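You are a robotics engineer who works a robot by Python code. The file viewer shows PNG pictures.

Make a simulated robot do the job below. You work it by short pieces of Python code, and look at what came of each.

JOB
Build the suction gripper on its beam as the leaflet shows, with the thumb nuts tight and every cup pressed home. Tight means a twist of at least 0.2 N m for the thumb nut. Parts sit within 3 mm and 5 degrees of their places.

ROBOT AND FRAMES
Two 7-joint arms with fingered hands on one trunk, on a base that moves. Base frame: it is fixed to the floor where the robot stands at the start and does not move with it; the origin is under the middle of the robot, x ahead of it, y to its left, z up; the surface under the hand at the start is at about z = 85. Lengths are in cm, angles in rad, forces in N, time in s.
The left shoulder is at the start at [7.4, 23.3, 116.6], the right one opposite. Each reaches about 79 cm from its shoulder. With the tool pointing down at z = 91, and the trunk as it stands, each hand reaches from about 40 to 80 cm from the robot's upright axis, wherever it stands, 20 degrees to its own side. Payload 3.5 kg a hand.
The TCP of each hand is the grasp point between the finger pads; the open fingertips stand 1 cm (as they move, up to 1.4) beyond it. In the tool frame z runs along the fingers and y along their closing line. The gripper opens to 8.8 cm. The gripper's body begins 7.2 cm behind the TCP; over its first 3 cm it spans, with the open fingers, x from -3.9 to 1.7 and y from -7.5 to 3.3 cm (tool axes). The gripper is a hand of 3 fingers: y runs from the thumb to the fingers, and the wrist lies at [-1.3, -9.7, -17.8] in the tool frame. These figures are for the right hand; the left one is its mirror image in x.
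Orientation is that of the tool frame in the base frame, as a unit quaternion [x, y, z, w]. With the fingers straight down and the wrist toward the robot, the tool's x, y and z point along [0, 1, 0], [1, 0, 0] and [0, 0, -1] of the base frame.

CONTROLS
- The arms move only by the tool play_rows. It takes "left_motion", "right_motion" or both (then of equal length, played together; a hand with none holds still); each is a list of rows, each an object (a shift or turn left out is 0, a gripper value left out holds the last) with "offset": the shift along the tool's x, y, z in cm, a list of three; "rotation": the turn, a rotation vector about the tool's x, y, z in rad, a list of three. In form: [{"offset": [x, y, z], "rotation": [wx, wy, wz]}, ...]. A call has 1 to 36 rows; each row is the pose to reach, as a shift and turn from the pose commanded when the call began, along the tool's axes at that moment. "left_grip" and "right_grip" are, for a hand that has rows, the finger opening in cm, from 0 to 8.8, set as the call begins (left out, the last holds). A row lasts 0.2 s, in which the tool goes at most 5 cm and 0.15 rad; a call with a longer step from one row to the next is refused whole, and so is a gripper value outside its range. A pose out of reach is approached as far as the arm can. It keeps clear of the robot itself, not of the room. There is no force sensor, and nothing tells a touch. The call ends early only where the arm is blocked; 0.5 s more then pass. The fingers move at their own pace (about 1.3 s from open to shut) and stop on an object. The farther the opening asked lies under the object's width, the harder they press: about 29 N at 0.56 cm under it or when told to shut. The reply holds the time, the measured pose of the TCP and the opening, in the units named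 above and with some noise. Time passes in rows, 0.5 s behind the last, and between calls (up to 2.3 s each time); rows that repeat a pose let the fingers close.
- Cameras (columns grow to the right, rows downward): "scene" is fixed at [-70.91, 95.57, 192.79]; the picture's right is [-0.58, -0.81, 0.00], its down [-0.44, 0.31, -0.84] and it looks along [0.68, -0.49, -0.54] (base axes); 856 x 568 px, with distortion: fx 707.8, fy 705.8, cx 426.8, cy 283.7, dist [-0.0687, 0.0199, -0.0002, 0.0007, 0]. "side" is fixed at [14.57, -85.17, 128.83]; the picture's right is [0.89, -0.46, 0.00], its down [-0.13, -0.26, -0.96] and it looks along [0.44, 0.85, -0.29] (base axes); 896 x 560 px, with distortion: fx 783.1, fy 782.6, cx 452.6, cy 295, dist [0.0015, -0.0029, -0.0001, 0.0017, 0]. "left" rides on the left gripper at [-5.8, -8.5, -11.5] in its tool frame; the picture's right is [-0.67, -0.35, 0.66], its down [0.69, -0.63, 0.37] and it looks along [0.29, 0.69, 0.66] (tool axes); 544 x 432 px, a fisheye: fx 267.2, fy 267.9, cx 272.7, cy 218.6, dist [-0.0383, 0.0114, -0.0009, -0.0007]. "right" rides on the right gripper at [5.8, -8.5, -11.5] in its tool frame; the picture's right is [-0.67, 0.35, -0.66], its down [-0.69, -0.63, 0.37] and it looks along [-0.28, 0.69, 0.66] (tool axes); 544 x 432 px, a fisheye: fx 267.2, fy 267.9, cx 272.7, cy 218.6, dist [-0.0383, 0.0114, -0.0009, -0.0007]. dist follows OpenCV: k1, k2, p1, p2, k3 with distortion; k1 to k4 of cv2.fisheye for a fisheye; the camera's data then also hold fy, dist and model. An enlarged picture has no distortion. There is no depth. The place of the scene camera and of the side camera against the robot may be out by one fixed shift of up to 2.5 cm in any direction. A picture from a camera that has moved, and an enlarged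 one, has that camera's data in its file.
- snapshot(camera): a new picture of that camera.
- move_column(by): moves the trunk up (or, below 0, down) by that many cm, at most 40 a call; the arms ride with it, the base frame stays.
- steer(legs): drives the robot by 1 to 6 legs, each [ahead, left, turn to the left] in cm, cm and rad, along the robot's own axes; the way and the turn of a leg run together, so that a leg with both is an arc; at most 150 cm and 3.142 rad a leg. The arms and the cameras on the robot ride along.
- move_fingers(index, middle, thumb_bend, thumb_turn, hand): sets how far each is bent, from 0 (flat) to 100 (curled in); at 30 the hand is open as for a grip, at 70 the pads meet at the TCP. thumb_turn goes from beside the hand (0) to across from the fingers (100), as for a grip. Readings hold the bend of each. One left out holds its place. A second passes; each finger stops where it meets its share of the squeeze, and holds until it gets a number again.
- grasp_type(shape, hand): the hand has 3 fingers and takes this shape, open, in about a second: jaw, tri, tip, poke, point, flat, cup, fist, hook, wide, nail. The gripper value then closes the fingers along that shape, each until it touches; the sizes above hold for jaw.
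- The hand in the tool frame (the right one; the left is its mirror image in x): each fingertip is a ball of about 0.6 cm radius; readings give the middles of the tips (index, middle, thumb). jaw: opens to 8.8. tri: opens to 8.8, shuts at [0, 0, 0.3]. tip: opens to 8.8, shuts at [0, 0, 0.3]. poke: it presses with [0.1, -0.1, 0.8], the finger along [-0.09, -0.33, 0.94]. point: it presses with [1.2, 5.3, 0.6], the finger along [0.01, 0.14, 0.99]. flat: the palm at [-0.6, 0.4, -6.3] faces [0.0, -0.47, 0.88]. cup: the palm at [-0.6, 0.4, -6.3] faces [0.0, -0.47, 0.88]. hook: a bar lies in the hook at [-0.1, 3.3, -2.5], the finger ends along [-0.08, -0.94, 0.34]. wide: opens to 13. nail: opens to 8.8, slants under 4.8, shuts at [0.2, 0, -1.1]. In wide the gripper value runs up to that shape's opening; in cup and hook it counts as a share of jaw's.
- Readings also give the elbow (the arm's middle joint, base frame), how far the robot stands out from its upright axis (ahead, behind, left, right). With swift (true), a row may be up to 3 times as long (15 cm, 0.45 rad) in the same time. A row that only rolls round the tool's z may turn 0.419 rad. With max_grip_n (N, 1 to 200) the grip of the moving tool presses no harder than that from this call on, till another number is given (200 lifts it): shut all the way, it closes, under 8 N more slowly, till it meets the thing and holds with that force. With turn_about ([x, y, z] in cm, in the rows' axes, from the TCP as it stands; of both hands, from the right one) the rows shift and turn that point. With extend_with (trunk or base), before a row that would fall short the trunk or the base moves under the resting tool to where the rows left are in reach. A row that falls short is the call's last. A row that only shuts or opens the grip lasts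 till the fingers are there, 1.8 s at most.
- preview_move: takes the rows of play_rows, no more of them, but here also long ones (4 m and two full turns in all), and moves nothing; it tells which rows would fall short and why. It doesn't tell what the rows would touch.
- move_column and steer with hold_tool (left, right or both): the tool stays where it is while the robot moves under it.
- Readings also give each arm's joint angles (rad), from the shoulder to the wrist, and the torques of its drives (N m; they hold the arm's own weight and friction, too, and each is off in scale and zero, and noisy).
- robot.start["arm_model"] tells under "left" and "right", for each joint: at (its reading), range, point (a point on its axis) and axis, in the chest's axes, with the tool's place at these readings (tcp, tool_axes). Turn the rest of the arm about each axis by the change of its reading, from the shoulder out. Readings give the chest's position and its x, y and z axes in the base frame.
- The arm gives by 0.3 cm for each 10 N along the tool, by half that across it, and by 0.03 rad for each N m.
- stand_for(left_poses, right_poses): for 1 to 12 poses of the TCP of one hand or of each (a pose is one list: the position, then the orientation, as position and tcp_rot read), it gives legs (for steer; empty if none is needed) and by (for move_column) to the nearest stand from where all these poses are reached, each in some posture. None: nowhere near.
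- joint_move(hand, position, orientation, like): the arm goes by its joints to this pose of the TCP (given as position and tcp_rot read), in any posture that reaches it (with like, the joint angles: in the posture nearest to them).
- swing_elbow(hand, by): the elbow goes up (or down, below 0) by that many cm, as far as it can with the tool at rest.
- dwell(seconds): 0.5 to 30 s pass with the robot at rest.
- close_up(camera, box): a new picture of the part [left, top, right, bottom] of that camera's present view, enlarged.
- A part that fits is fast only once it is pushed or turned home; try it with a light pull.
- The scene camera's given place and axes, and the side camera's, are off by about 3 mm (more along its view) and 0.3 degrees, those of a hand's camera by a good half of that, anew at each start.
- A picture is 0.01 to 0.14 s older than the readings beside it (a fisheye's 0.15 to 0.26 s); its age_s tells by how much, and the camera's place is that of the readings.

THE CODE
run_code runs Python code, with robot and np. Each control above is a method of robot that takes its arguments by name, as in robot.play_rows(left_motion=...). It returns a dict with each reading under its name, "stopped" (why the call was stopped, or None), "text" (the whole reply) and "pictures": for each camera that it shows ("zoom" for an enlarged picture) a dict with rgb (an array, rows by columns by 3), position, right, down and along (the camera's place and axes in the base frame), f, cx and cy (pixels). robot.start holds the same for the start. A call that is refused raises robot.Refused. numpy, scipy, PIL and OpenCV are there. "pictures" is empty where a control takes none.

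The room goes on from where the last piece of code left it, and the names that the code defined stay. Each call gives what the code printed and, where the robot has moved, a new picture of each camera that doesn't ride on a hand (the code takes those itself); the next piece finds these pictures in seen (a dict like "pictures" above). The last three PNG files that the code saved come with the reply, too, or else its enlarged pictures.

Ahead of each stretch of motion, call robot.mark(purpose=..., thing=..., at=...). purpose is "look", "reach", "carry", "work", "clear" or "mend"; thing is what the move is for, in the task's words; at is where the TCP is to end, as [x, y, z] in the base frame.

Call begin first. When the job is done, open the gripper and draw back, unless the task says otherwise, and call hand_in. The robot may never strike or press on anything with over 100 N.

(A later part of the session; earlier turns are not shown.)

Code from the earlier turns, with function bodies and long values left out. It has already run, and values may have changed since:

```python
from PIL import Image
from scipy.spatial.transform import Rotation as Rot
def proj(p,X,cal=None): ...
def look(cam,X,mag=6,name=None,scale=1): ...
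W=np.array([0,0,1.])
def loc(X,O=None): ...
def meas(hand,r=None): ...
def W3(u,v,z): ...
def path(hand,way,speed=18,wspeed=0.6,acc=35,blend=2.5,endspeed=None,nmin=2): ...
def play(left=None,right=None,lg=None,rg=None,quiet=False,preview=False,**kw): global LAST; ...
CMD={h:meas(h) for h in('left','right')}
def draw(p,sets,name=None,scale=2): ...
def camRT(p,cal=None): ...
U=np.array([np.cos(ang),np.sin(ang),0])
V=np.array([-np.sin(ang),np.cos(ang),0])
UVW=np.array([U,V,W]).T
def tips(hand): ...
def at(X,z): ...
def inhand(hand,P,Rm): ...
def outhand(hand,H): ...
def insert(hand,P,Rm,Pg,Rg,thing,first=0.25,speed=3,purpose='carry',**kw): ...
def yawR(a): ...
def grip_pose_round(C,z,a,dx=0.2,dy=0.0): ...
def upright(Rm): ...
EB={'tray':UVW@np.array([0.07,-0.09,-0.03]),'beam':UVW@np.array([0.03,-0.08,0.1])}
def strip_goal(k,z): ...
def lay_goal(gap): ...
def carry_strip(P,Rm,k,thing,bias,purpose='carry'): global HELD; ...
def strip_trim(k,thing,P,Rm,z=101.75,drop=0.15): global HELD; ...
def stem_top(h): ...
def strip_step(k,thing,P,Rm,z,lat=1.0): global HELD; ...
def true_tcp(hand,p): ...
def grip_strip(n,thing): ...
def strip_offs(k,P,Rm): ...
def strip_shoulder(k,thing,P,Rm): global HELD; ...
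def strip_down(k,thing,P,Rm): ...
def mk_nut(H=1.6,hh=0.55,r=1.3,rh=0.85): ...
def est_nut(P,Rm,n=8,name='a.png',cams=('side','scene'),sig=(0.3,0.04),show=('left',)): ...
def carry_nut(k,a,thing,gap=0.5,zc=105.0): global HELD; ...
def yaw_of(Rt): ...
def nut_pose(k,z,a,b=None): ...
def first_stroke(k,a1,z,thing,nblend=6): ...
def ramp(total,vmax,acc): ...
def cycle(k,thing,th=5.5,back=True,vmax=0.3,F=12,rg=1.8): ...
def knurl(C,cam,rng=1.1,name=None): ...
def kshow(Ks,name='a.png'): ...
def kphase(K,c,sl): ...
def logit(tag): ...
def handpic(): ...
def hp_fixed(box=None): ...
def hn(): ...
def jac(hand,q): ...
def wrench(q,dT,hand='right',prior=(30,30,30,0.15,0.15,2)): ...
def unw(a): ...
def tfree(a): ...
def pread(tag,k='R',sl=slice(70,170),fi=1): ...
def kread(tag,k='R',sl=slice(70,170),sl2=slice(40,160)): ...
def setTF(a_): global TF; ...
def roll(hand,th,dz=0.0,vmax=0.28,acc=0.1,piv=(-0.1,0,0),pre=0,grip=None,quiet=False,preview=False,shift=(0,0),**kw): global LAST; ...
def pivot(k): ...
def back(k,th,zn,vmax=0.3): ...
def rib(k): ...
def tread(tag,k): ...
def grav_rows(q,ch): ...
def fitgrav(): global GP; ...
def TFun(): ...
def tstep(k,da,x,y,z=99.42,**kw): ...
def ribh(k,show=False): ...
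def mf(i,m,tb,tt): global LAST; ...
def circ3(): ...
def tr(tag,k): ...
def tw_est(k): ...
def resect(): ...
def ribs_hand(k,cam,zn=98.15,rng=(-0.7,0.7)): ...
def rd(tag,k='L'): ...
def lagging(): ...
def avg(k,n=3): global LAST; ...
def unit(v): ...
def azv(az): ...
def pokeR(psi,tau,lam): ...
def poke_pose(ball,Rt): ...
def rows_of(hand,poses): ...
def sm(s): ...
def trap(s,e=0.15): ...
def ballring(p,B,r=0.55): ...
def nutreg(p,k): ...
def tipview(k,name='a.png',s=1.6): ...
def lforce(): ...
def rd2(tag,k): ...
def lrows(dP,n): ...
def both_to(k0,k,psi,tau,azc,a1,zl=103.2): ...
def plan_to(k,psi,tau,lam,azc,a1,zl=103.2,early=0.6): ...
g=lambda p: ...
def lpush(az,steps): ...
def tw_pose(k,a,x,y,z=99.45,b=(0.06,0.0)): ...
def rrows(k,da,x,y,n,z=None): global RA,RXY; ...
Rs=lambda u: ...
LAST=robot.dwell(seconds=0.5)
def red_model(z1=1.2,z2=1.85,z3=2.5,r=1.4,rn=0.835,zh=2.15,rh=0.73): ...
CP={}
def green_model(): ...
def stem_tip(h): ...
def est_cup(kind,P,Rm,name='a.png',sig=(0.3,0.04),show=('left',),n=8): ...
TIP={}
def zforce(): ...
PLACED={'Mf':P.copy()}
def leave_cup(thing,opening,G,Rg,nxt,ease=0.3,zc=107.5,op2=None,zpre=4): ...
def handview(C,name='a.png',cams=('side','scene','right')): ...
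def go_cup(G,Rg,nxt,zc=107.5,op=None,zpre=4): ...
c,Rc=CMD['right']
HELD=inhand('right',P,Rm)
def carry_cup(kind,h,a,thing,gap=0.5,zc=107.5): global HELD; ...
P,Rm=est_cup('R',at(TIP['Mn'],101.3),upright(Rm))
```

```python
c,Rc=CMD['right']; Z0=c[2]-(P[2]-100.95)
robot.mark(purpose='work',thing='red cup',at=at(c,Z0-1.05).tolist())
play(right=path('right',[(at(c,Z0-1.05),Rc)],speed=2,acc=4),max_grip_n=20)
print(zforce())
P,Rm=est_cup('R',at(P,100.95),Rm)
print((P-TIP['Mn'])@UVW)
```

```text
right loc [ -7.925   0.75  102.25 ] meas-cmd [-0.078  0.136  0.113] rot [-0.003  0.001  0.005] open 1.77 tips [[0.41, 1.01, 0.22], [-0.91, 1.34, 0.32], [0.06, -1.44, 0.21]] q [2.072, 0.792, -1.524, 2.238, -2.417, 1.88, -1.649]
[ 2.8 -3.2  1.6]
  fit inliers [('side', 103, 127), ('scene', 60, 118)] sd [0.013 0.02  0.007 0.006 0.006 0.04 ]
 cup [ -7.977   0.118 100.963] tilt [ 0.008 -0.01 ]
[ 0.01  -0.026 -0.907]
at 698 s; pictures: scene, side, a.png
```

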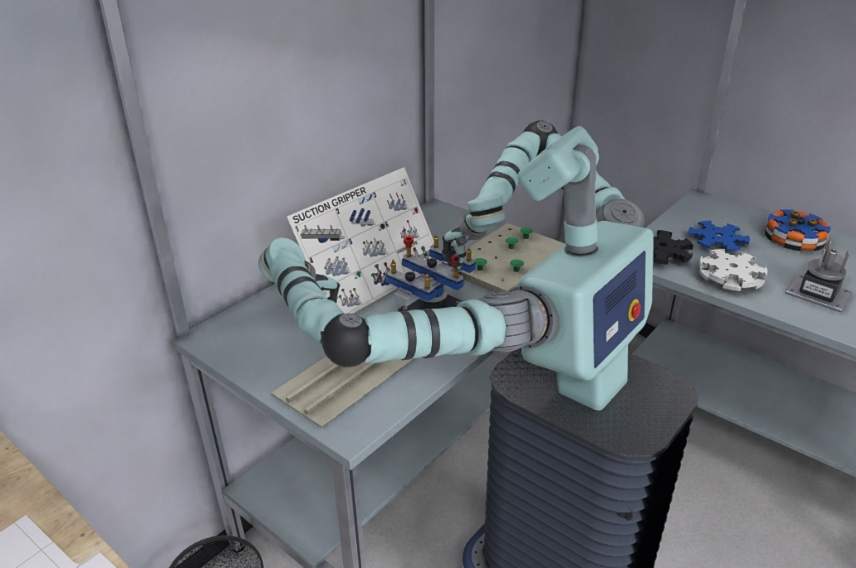

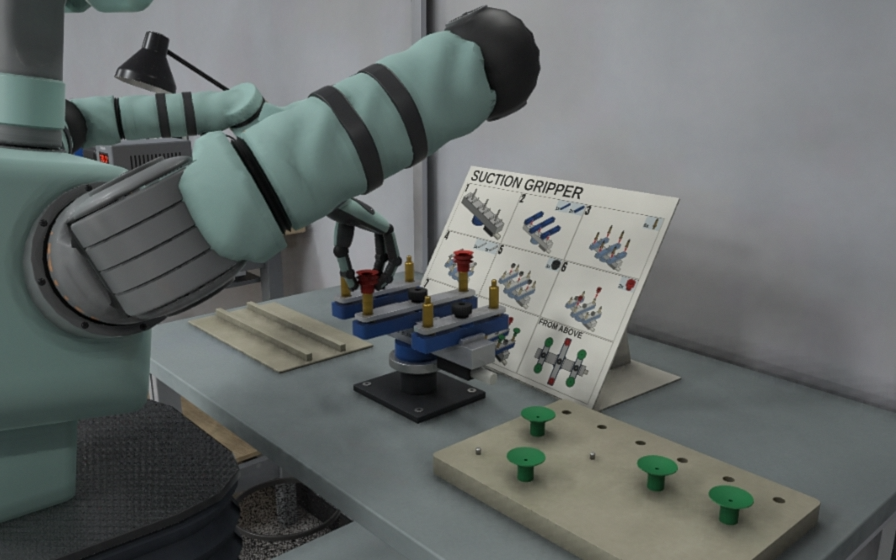

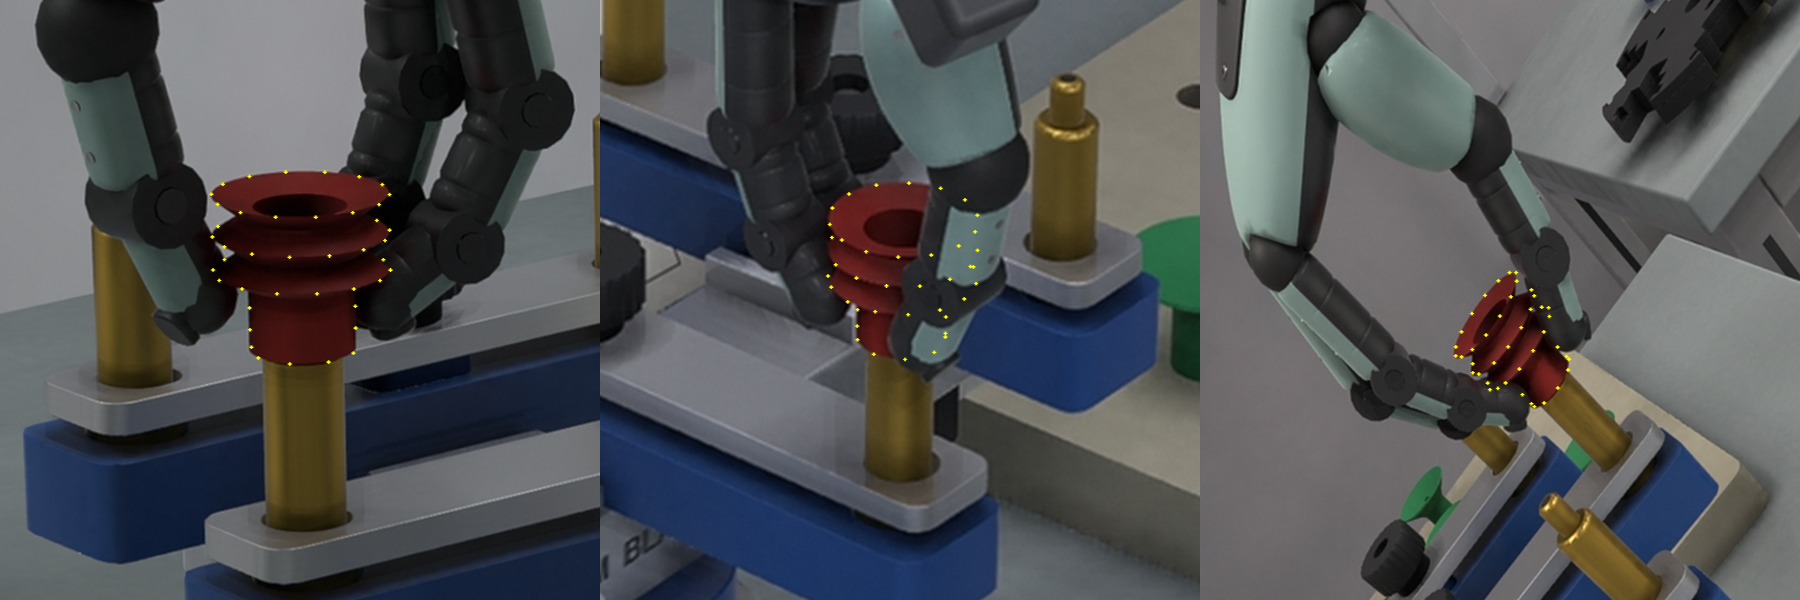

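```python
c,Rc=CMD['right']; Ph=P.copy()
robot.mark(purpose='work',thing='red cup',at=(c+W*0.35).tolist())
play(right=path('right',[(c+W*0.35,Rc)],speed=2,acc=5))
print(zforce())
P,Rm=est_cup('R',P+W*0.05,Rm)
print((P-TIP['Mn'])@UVW, (P-Ph)@UVW)
```

```text
right loc [ -7.76    0.634 102.4  ] meas-cmd [ 0.088  0.02  -0.087] rot [-0.003  0.001  0.004] open 1.87 tips [[0.57, 1.29, 0.26], [-0.81, 1.51, 0.27], [0.11, -1.87, 0.29]] q [2.077, 0.798, -1.52, 2.238, -2.41, 1.881, -1.655]
[ 0.8 -2.   4.2]
  fit inliers [('side', 104, 127), ('scene', 64, 119)] sd [0.013 0.021 0.007 0.006 0.006 0.04 ]
 cup [ -7.99    0.115 100.963] tilt [ 0.002 -0.005]
[-0.004 -0.029 -0.907] [-0.014 -0.003  0.   ]
at 700 s; pictures: scene, side, a.png
```

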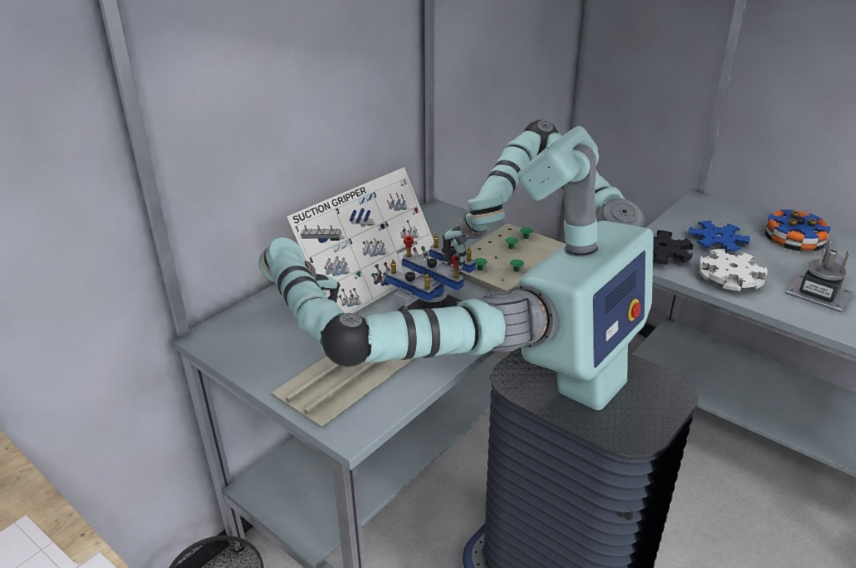

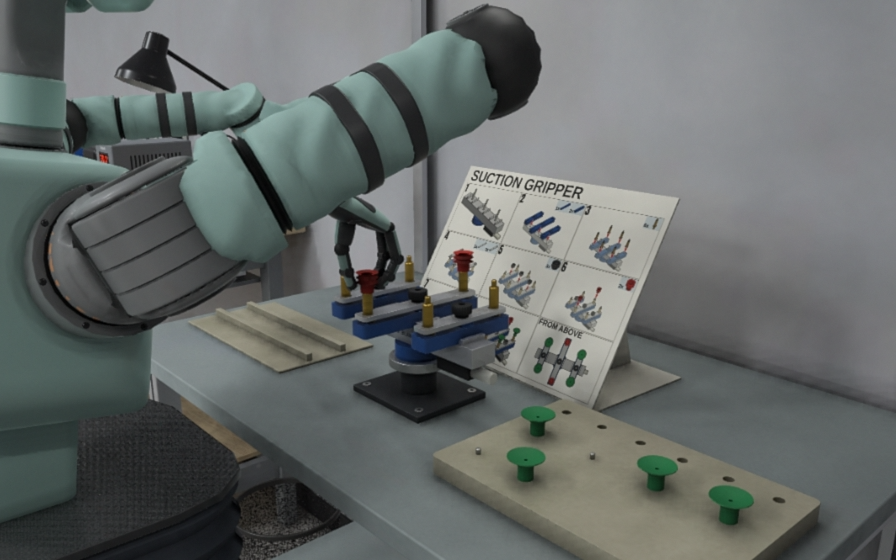

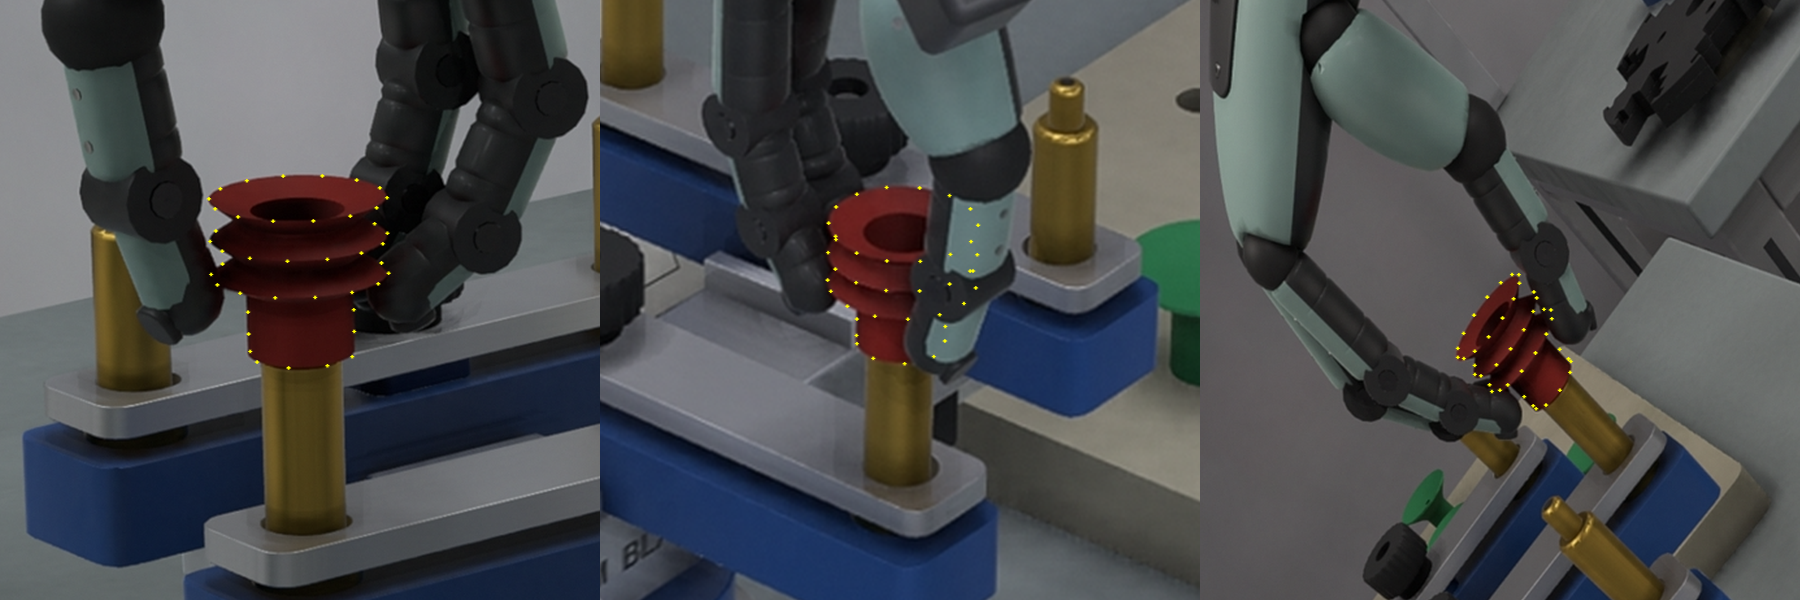

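```python
PLACED['Mn']=P.copy()
for n in ['G1','G2','G3','G4']:
    p_,r_=est_cup('G',CP[n],UVW,show=(),name=None); CP[n]=at(p_,87.06)
G0,Rg=grip_pose_round(CP['G1'],90.0,-0.45,dx=0.15,dy=-0.03)
EBT=0.23*U-0.05*V+0.2*W
G=G0-EBT
c,Rc=CMD['right']
robot.mark(purpose='clear',thing='red cup',at=at(c,107.5).tolist())
play(right=[(c-W*0.2,Rc)]*3,rg=5.3,quiet=True); print('open',LAST['right_opening'],LAST['right_fingertips'])
assert LAST['right_opening']>3.6
go_cup(G,Rg,'green cup')
print('err',(meas('right')[0]-G0)@UVW)
handview(CP['G1']+W*2.5)
```

```text
fit inliers [('side', 89, 104), ('scene', 89, 102)] sd [0.012 0.015 0.01  0.004 0.005 0.04 ]
 cup [ -0.001 -21.5    87.04 ] tilt [0.003 0.002]
  fit inliers [('side', 83, 102), ('scene', 101, 102)] sd [0.011 0.014 0.009 0.004 0.004 0.04 ]
 cup [ -8.492 -27.495  87.036] tilt [ 0.005 -0.   ]
  fit inliers [('side', 87, 102), ('scene', 102, 102)] sd [0.013 0.013 0.01  0.004 0.004 0.04 ]
 cup [  0.009 -37.495  87.042] tilt [0.004 0.001]
  fit inliers [('side', 87, 103), ('scene', 102, 103)] sd [0.014 0.012 0.01  0.004 0.004 0.04 ]
 cup [  0.019 -45.491  87.033] tilt [0.005 0.002]
open 4.36 [[0.42, 2.89, 0.24], [-0.87, 2.92, 0.42], [-0.02, -3.0, 0.21]]
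right loc [ -0.066 -21.477  89.84 ] meas-cmd [ 0.127 -0.175  0.04 ] rot [0.001 0.003 0.007] open 5.41 tips [[0.47, 3.21, 0.33], [-0.88, 3.19, 0.29], [-0.06, -3.38, 0.31]] q [1.644, 1.309, -1.733, 2.213, -2.761, 1.534, -1.667]
err [-0.103 -0.125 -0.16 ]
at 705 s; pictures: scene, side, a.png
```

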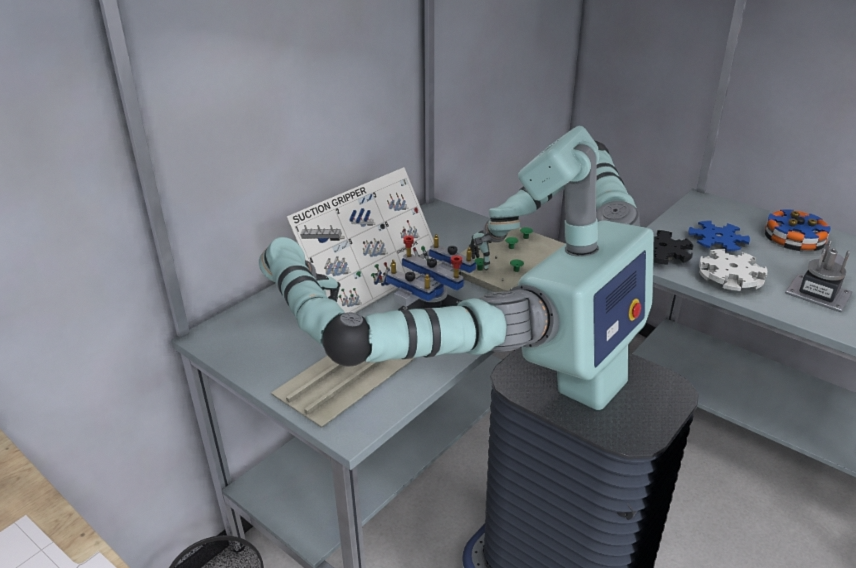

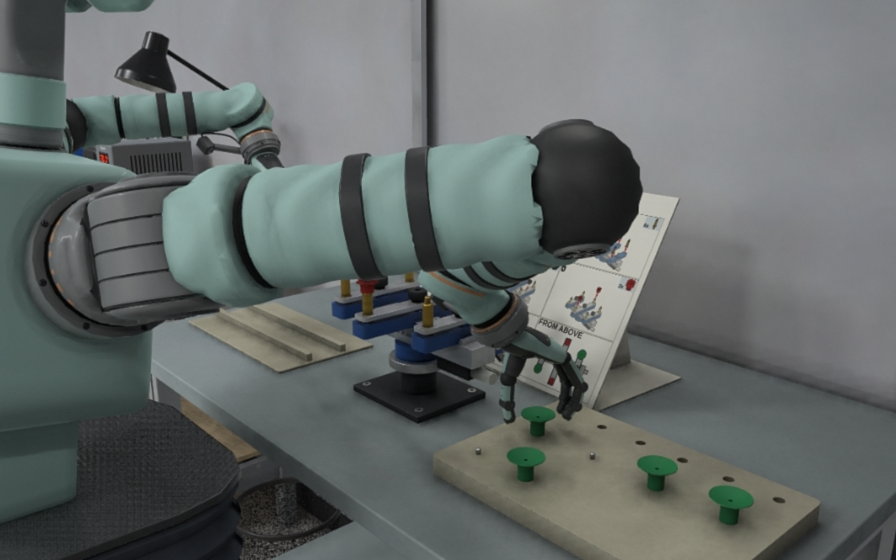

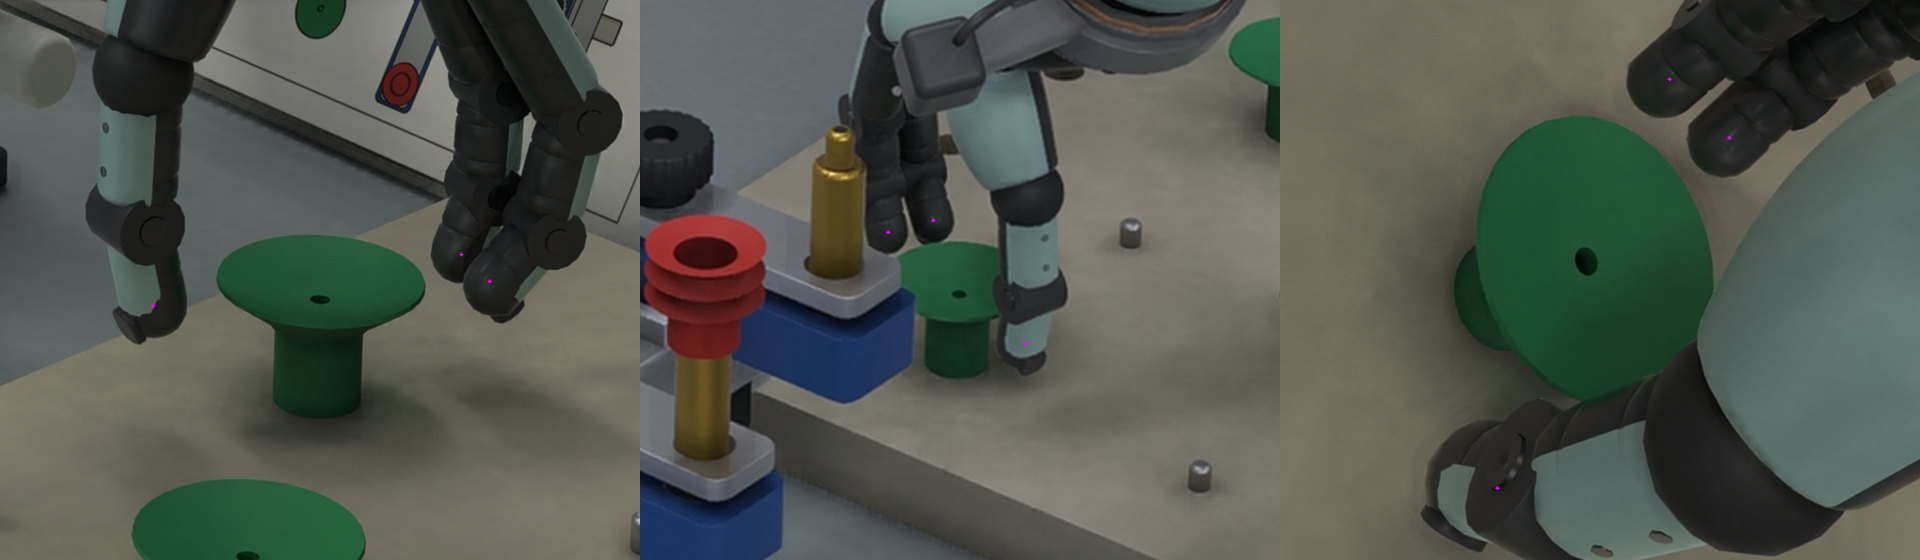

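```python
def ringview(C,B,name='a.png'):
    ims=[]
    for cam in ('side','scene'):
        p=look(cam,C,6); s={'side':2.2,'scene':2.8}[cam]; o=camRT(p)[1]; sets=[]
        for b in B:
            d=(b-o)/np.linalg.norm(b-o); e1=np.cross(d,W); e1/=np.linalg.norm(e1); e2=np.cross(d,e1); t=np.linspace(0,2*np.pi,24,endpoint=False)
            sets.append((proj(p,b+0.6*(np.cos(t)[:,None]*e1+np.sin(t)[:,None]*e2)),(255,0,255)))
        im=draw(p,sets,None,s); c=im.shape[1]//2; m=im.shape[0]//2; im=im[m-350:m+350,c-480:c+480]
        ims.append(g(im) if False else (255*(im/255.)**0.7).astype(np.uint8))
    Image.fromarray(np.hstack(ims)).save(name)
ringview(CP['G1']+W*2.5,tips('right'))
print([loc(t) for t in tips('right')])
```

```text
[array([  3.035, -22.427,  89.501]), array([  2.439, -23.638,  89.541]), array([ -3.147, -20.083,  89.54 ])]
at 705 s; pictures: a.png
```

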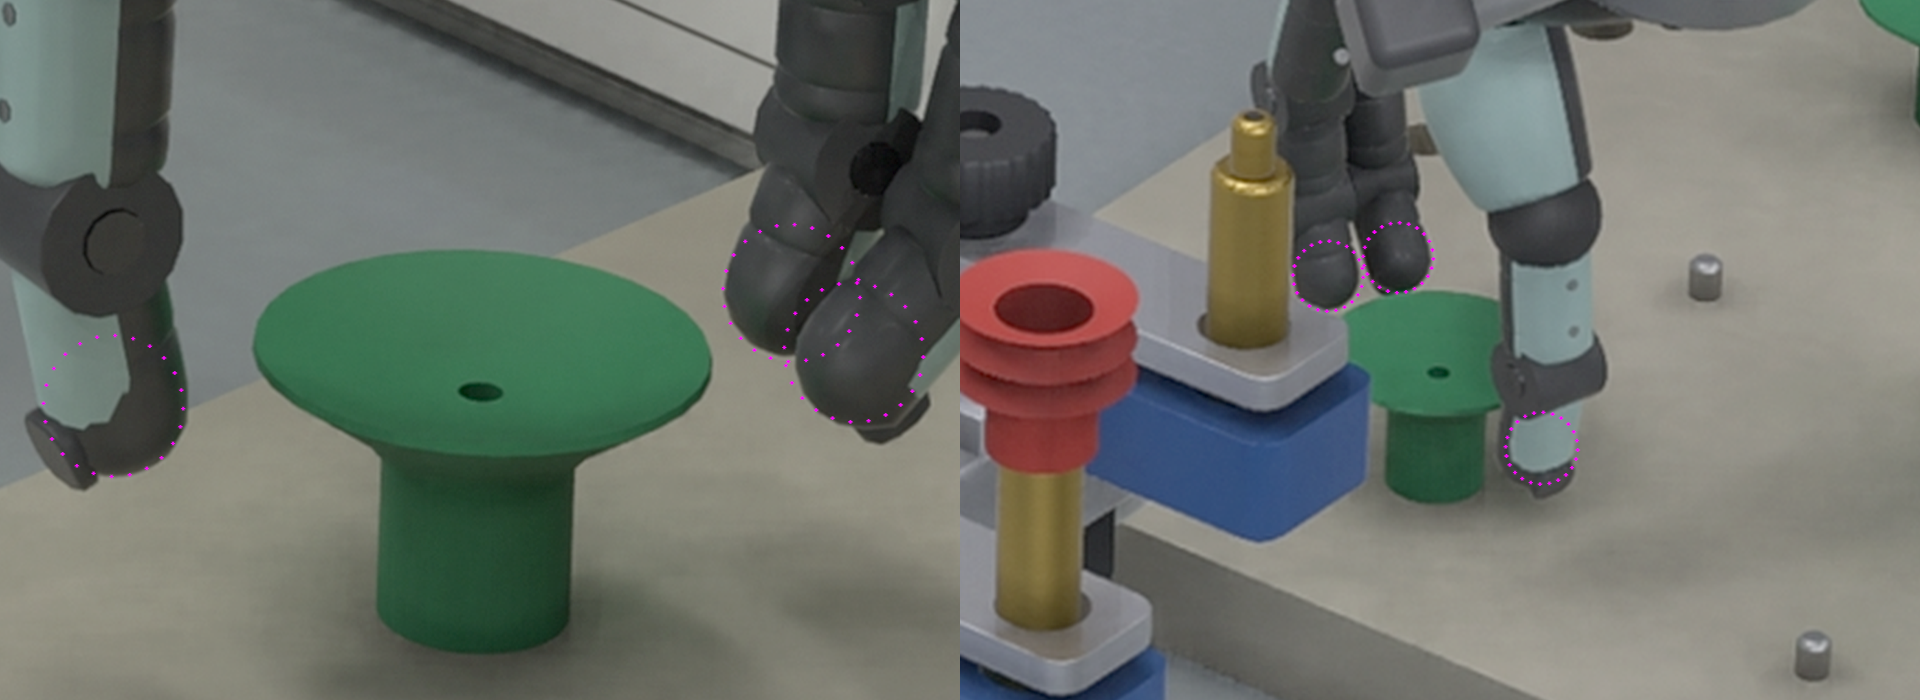

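```python
c,Rc=CMD['right']; c2=c+Rc[:,0]*0.1+Rc[:,1]*0.1+W*0.08
robot.mark(purpose='reach',thing='green cup',at=c2.tolist())
play(right=[(c2,Rc)]*4,rg=3.2,max_grip_n=12)
P,Rm=est_cup('G',CP['G1'],UVW,show=('right',))
HELD=inhand('right',P,Rm); print(HELD[0], zforce(), [loc(t) for t in tips('right')])
ringview(CP['G1']+W*2.5,tips('right'),'b.png')
```

```text
right loc [  0.1   -21.397  90.08 ] meas-cmd [ 0.159 -0.141  0.2  ] rot [-0.    -0.     0.007] open 3.42 tips [[0.51, 2.26, 0.26], [-0.9, 2.37, 0.35], [0.01, -2.42, 0.33]] q [1.648, 1.306, -1.731, 2.213, -2.761, 1.539, -1.667]
  fit inliers [('side', 79, 104), ('scene', 49, 103)] sd [0.014 0.018 0.012 0.005 0.006 0.04 ]
 cup [ -0.075 -21.475  87.187] tilt [ 0.028 -0.   ]
[-0.145 -0.125  2.893] [-1.7  1.5  0.7] [array([  2.361, -21.904,  89.82 ]), array([  1.856, -23.225,  89.73 ]), array([ -2.082, -20.351,  89.75 ])]
at 707 s; pictures: scene, side, a.png, b.png
```

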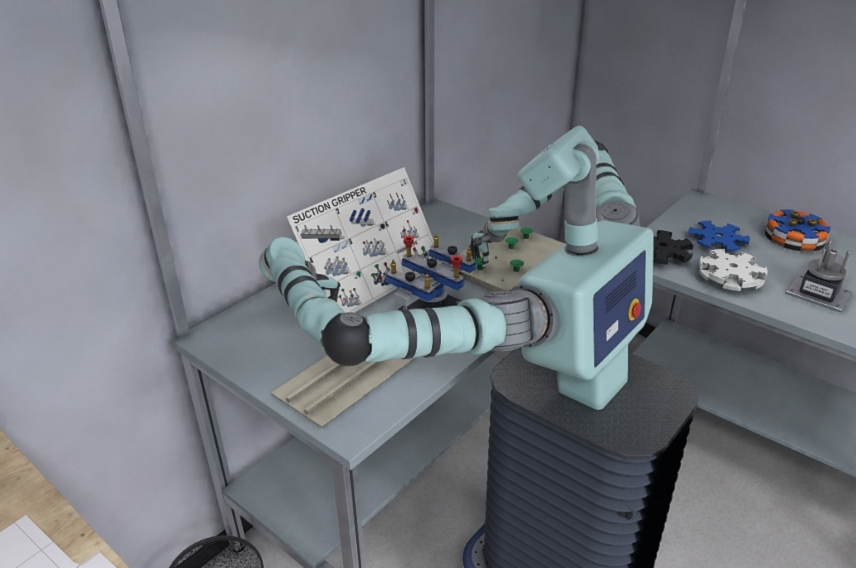

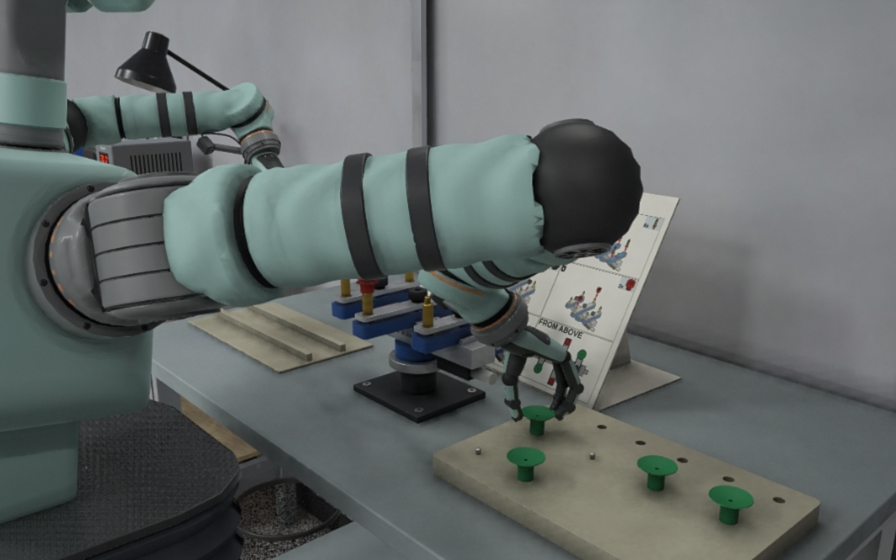

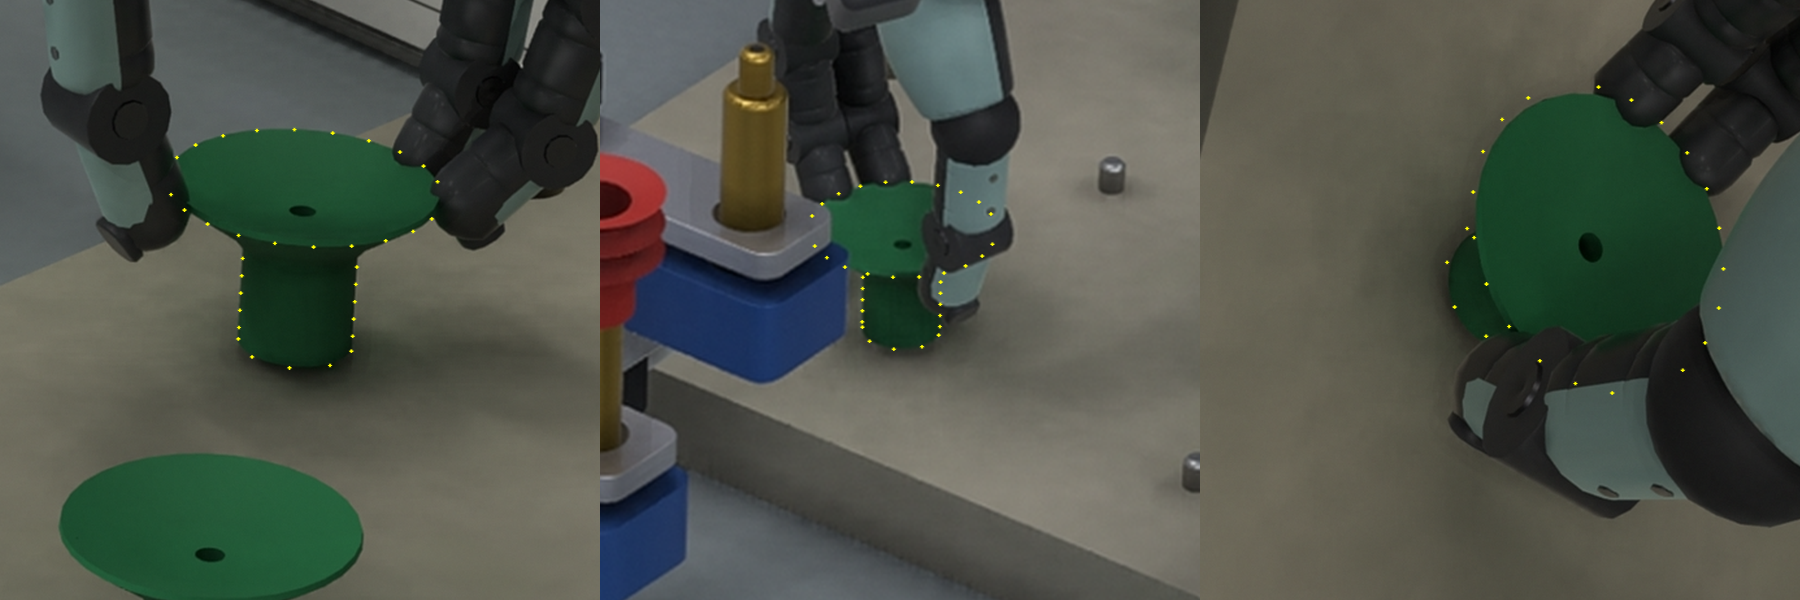

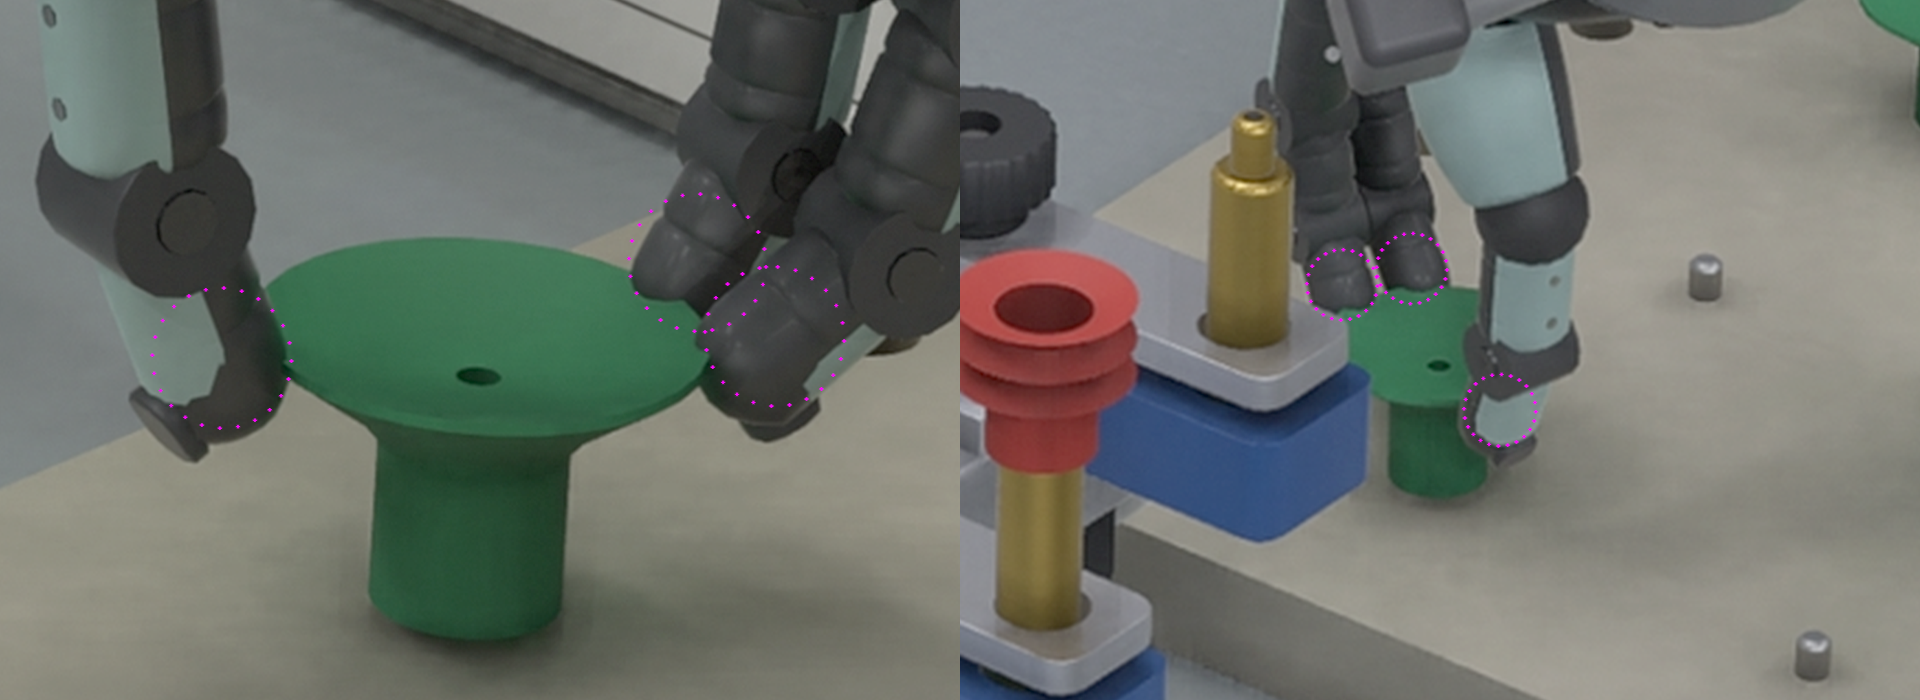

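```python
TIP['Lf']=at(stem_tip('Lf'),101.87)
P,Rm=carry_cup('G','Lf',-0.1,'green cup',gap=0.6,zc=107.8)
for h in ['Lf','Ln','Rf','Rn']:
    Ps,Rs_=stem_top(h); tp=Ps+Rs_[:,2]*4.7; print(h,loc(tp),loc(TIP[h]))
```

```text
20 rows: every row is in reach
right fingertips at the last pose, as now bent (base frame): [[61.9, 16.1, 105.0], [62.1, 14.8, 105.0], [57.3, 14.9, 105.0]]
right loc [  5.576   8.858 105.25 ] meas-cmd [-0.01   0.132  0.034] rot [-0.005  0.004  0.003] open 3.19 tips [[0.47, 2.16, 0.24], [-0.91, 2.19, 0.29], [0.04, -2.24, 0.2]] q [2.072, 0.545, -1.531, 1.564, -2.33, 1.665, -2.04]
  fit inliers [('side', 28, 104), ('scene', 13, 105)] sd [0.025 0.036 0.038 0.018 0.015 0.04 ]
 cup [  5.781   8.553 102.415] tilt [ 0.069 -0.009]
[-0.269  0.243  2.836] [0.277 0.028 0.545] [ 0.3 -0.5  0.2]
 fixed: end [  5.503   8.555 100.869] tilt [0.002 0.002]
  fit inliers [('side', 51, 95), ('scene', 61, 96)] sd [0.024 0.034 0.027 0.012 0.008 0.05 ]
 all:   end [  5.502   8.554 100.868] tilt [0.002 0.002]
Lf [  5.504   8.556 101.868] [  5.504   8.525 101.87 ]
 fixed: end [ -5.536   8.505 100.853] tilt [-0.002 -0.001]
  fit inliers [('side', 60, 96), ('scene', 58, 95)] sd [0.021 0.035 0.02  0.012 0.007 0.05 ]
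 all:   end [ -5.536   8.504 100.855] tilt [-0.002 -0.001]
Ln [ -5.539   8.503 101.855] [ -5.549   8.509 101.87 ]
 fixed: end [  5.572  -8.496 100.847] tilt [0.001 0.003]
  fit inliers [('side', 57, 96), ('scene', 61, 95)] sd [0.024 0.031 0.021 0.011 0.009 0.05 ]
 all:   end [  5.567  -8.502 100.852] tilt [-0.001  0.001]
Rf [  5.565  -8.5   101.852] [  5.563  -8.504 101.87 ]
 fixed: end [ -5.449  -8.478 100.851] tilt [-0.002  0.001]
  fit inliers [('side', 41, 95), ('scene', 64, 95)] sd [0.022 0.032 0.018 0.011 0.007 0.05 ]
 all:   end [ -5.447  -8.479 100.85 ] tilt [-0.001  0.002]
Rn [ -5.448  -8.477 101.85 ] [ -5.448  -8.476 101.87 ]
at 712 s; pictures: scene, side, a.png
```

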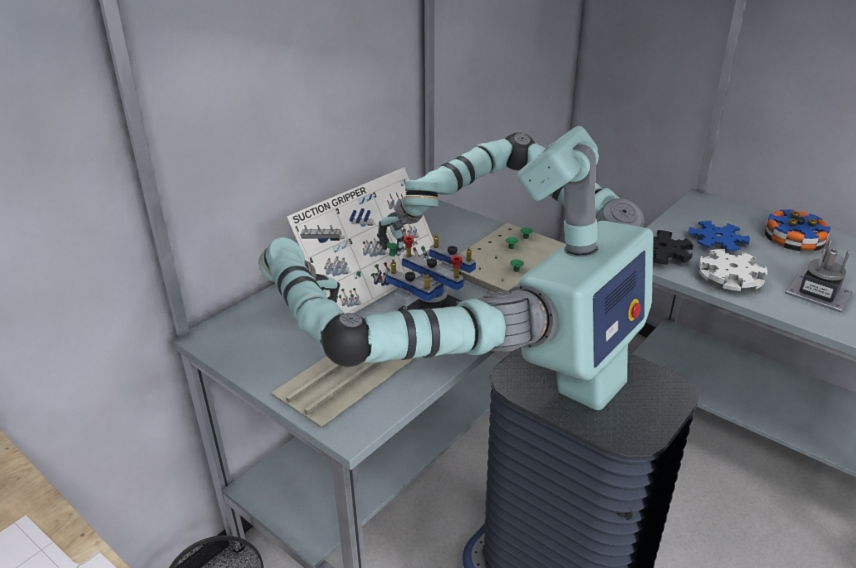

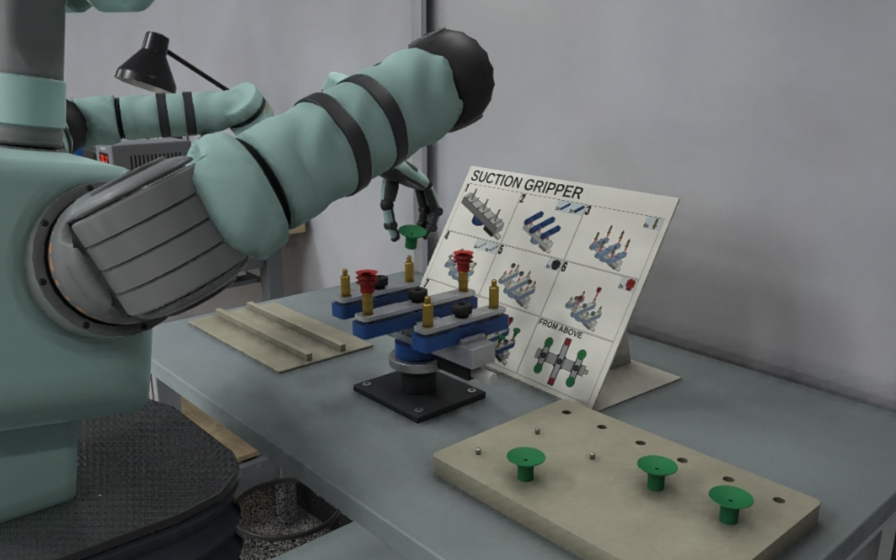

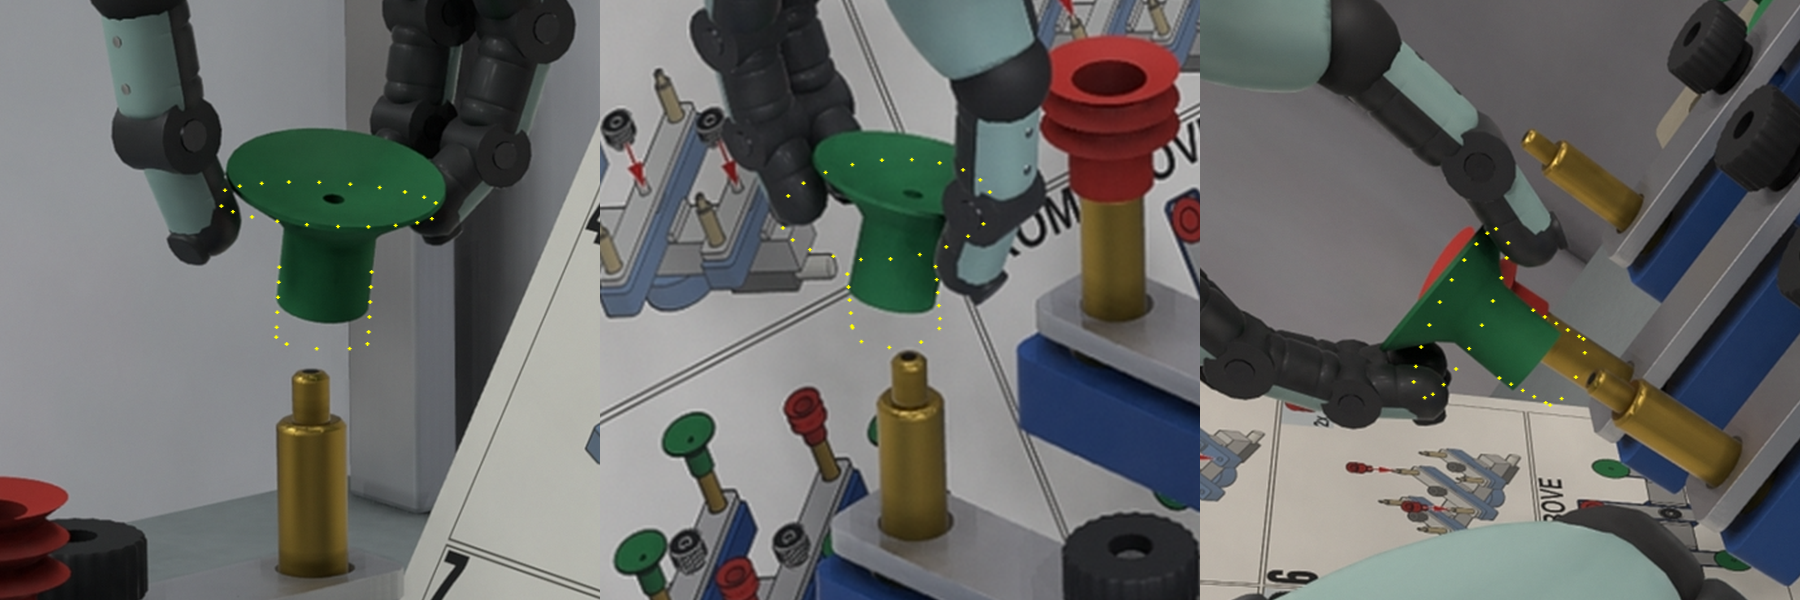

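```python
for h,xy in {'Lf':(5.504,8.55),'Ln':(-5.543,8.505),'Rf':(5.566,-8.5),'Rn':(-5.448,-8.477)}.items(): TIP[h]=W3(*xy,101.87)
Rm0=Rot.from_rotvec(0.2*U).as_matrix()@UVW
P,Rm=est_cup('G',W3(5.95,8.75,102.95),Rm0,sig=(0.5,0.2),n=20)
P,Rm=est_cup('G',P,Rm,sig=(0.5,0.2),n=10,show=('left',))
print((P-TIP['Lf'])@UVW)
look('right',P+W*2,3,'b.png')
ringview(P+W*2,tips('right'),'c.png')
```

```text
fit inliers [('side', 92, 105), ('scene', 66, 105)] sd [0.012 0.017 0.009 0.005 0.053 0.193]
 cup [  5.854   8.604 103.078] tilt [-0.066 -0.258]
  fit inliers [('side', 95, 105), ('scene', 67, 104)] sd [0.012 0.017 0.009 0.005 0.054 0.193]
 cup [  5.845   8.59  103.08 ] tilt [-0.069 -0.258]
[0.341 0.04  1.21 ]
at 712 s; pictures: a.png, b.png, c.png
```

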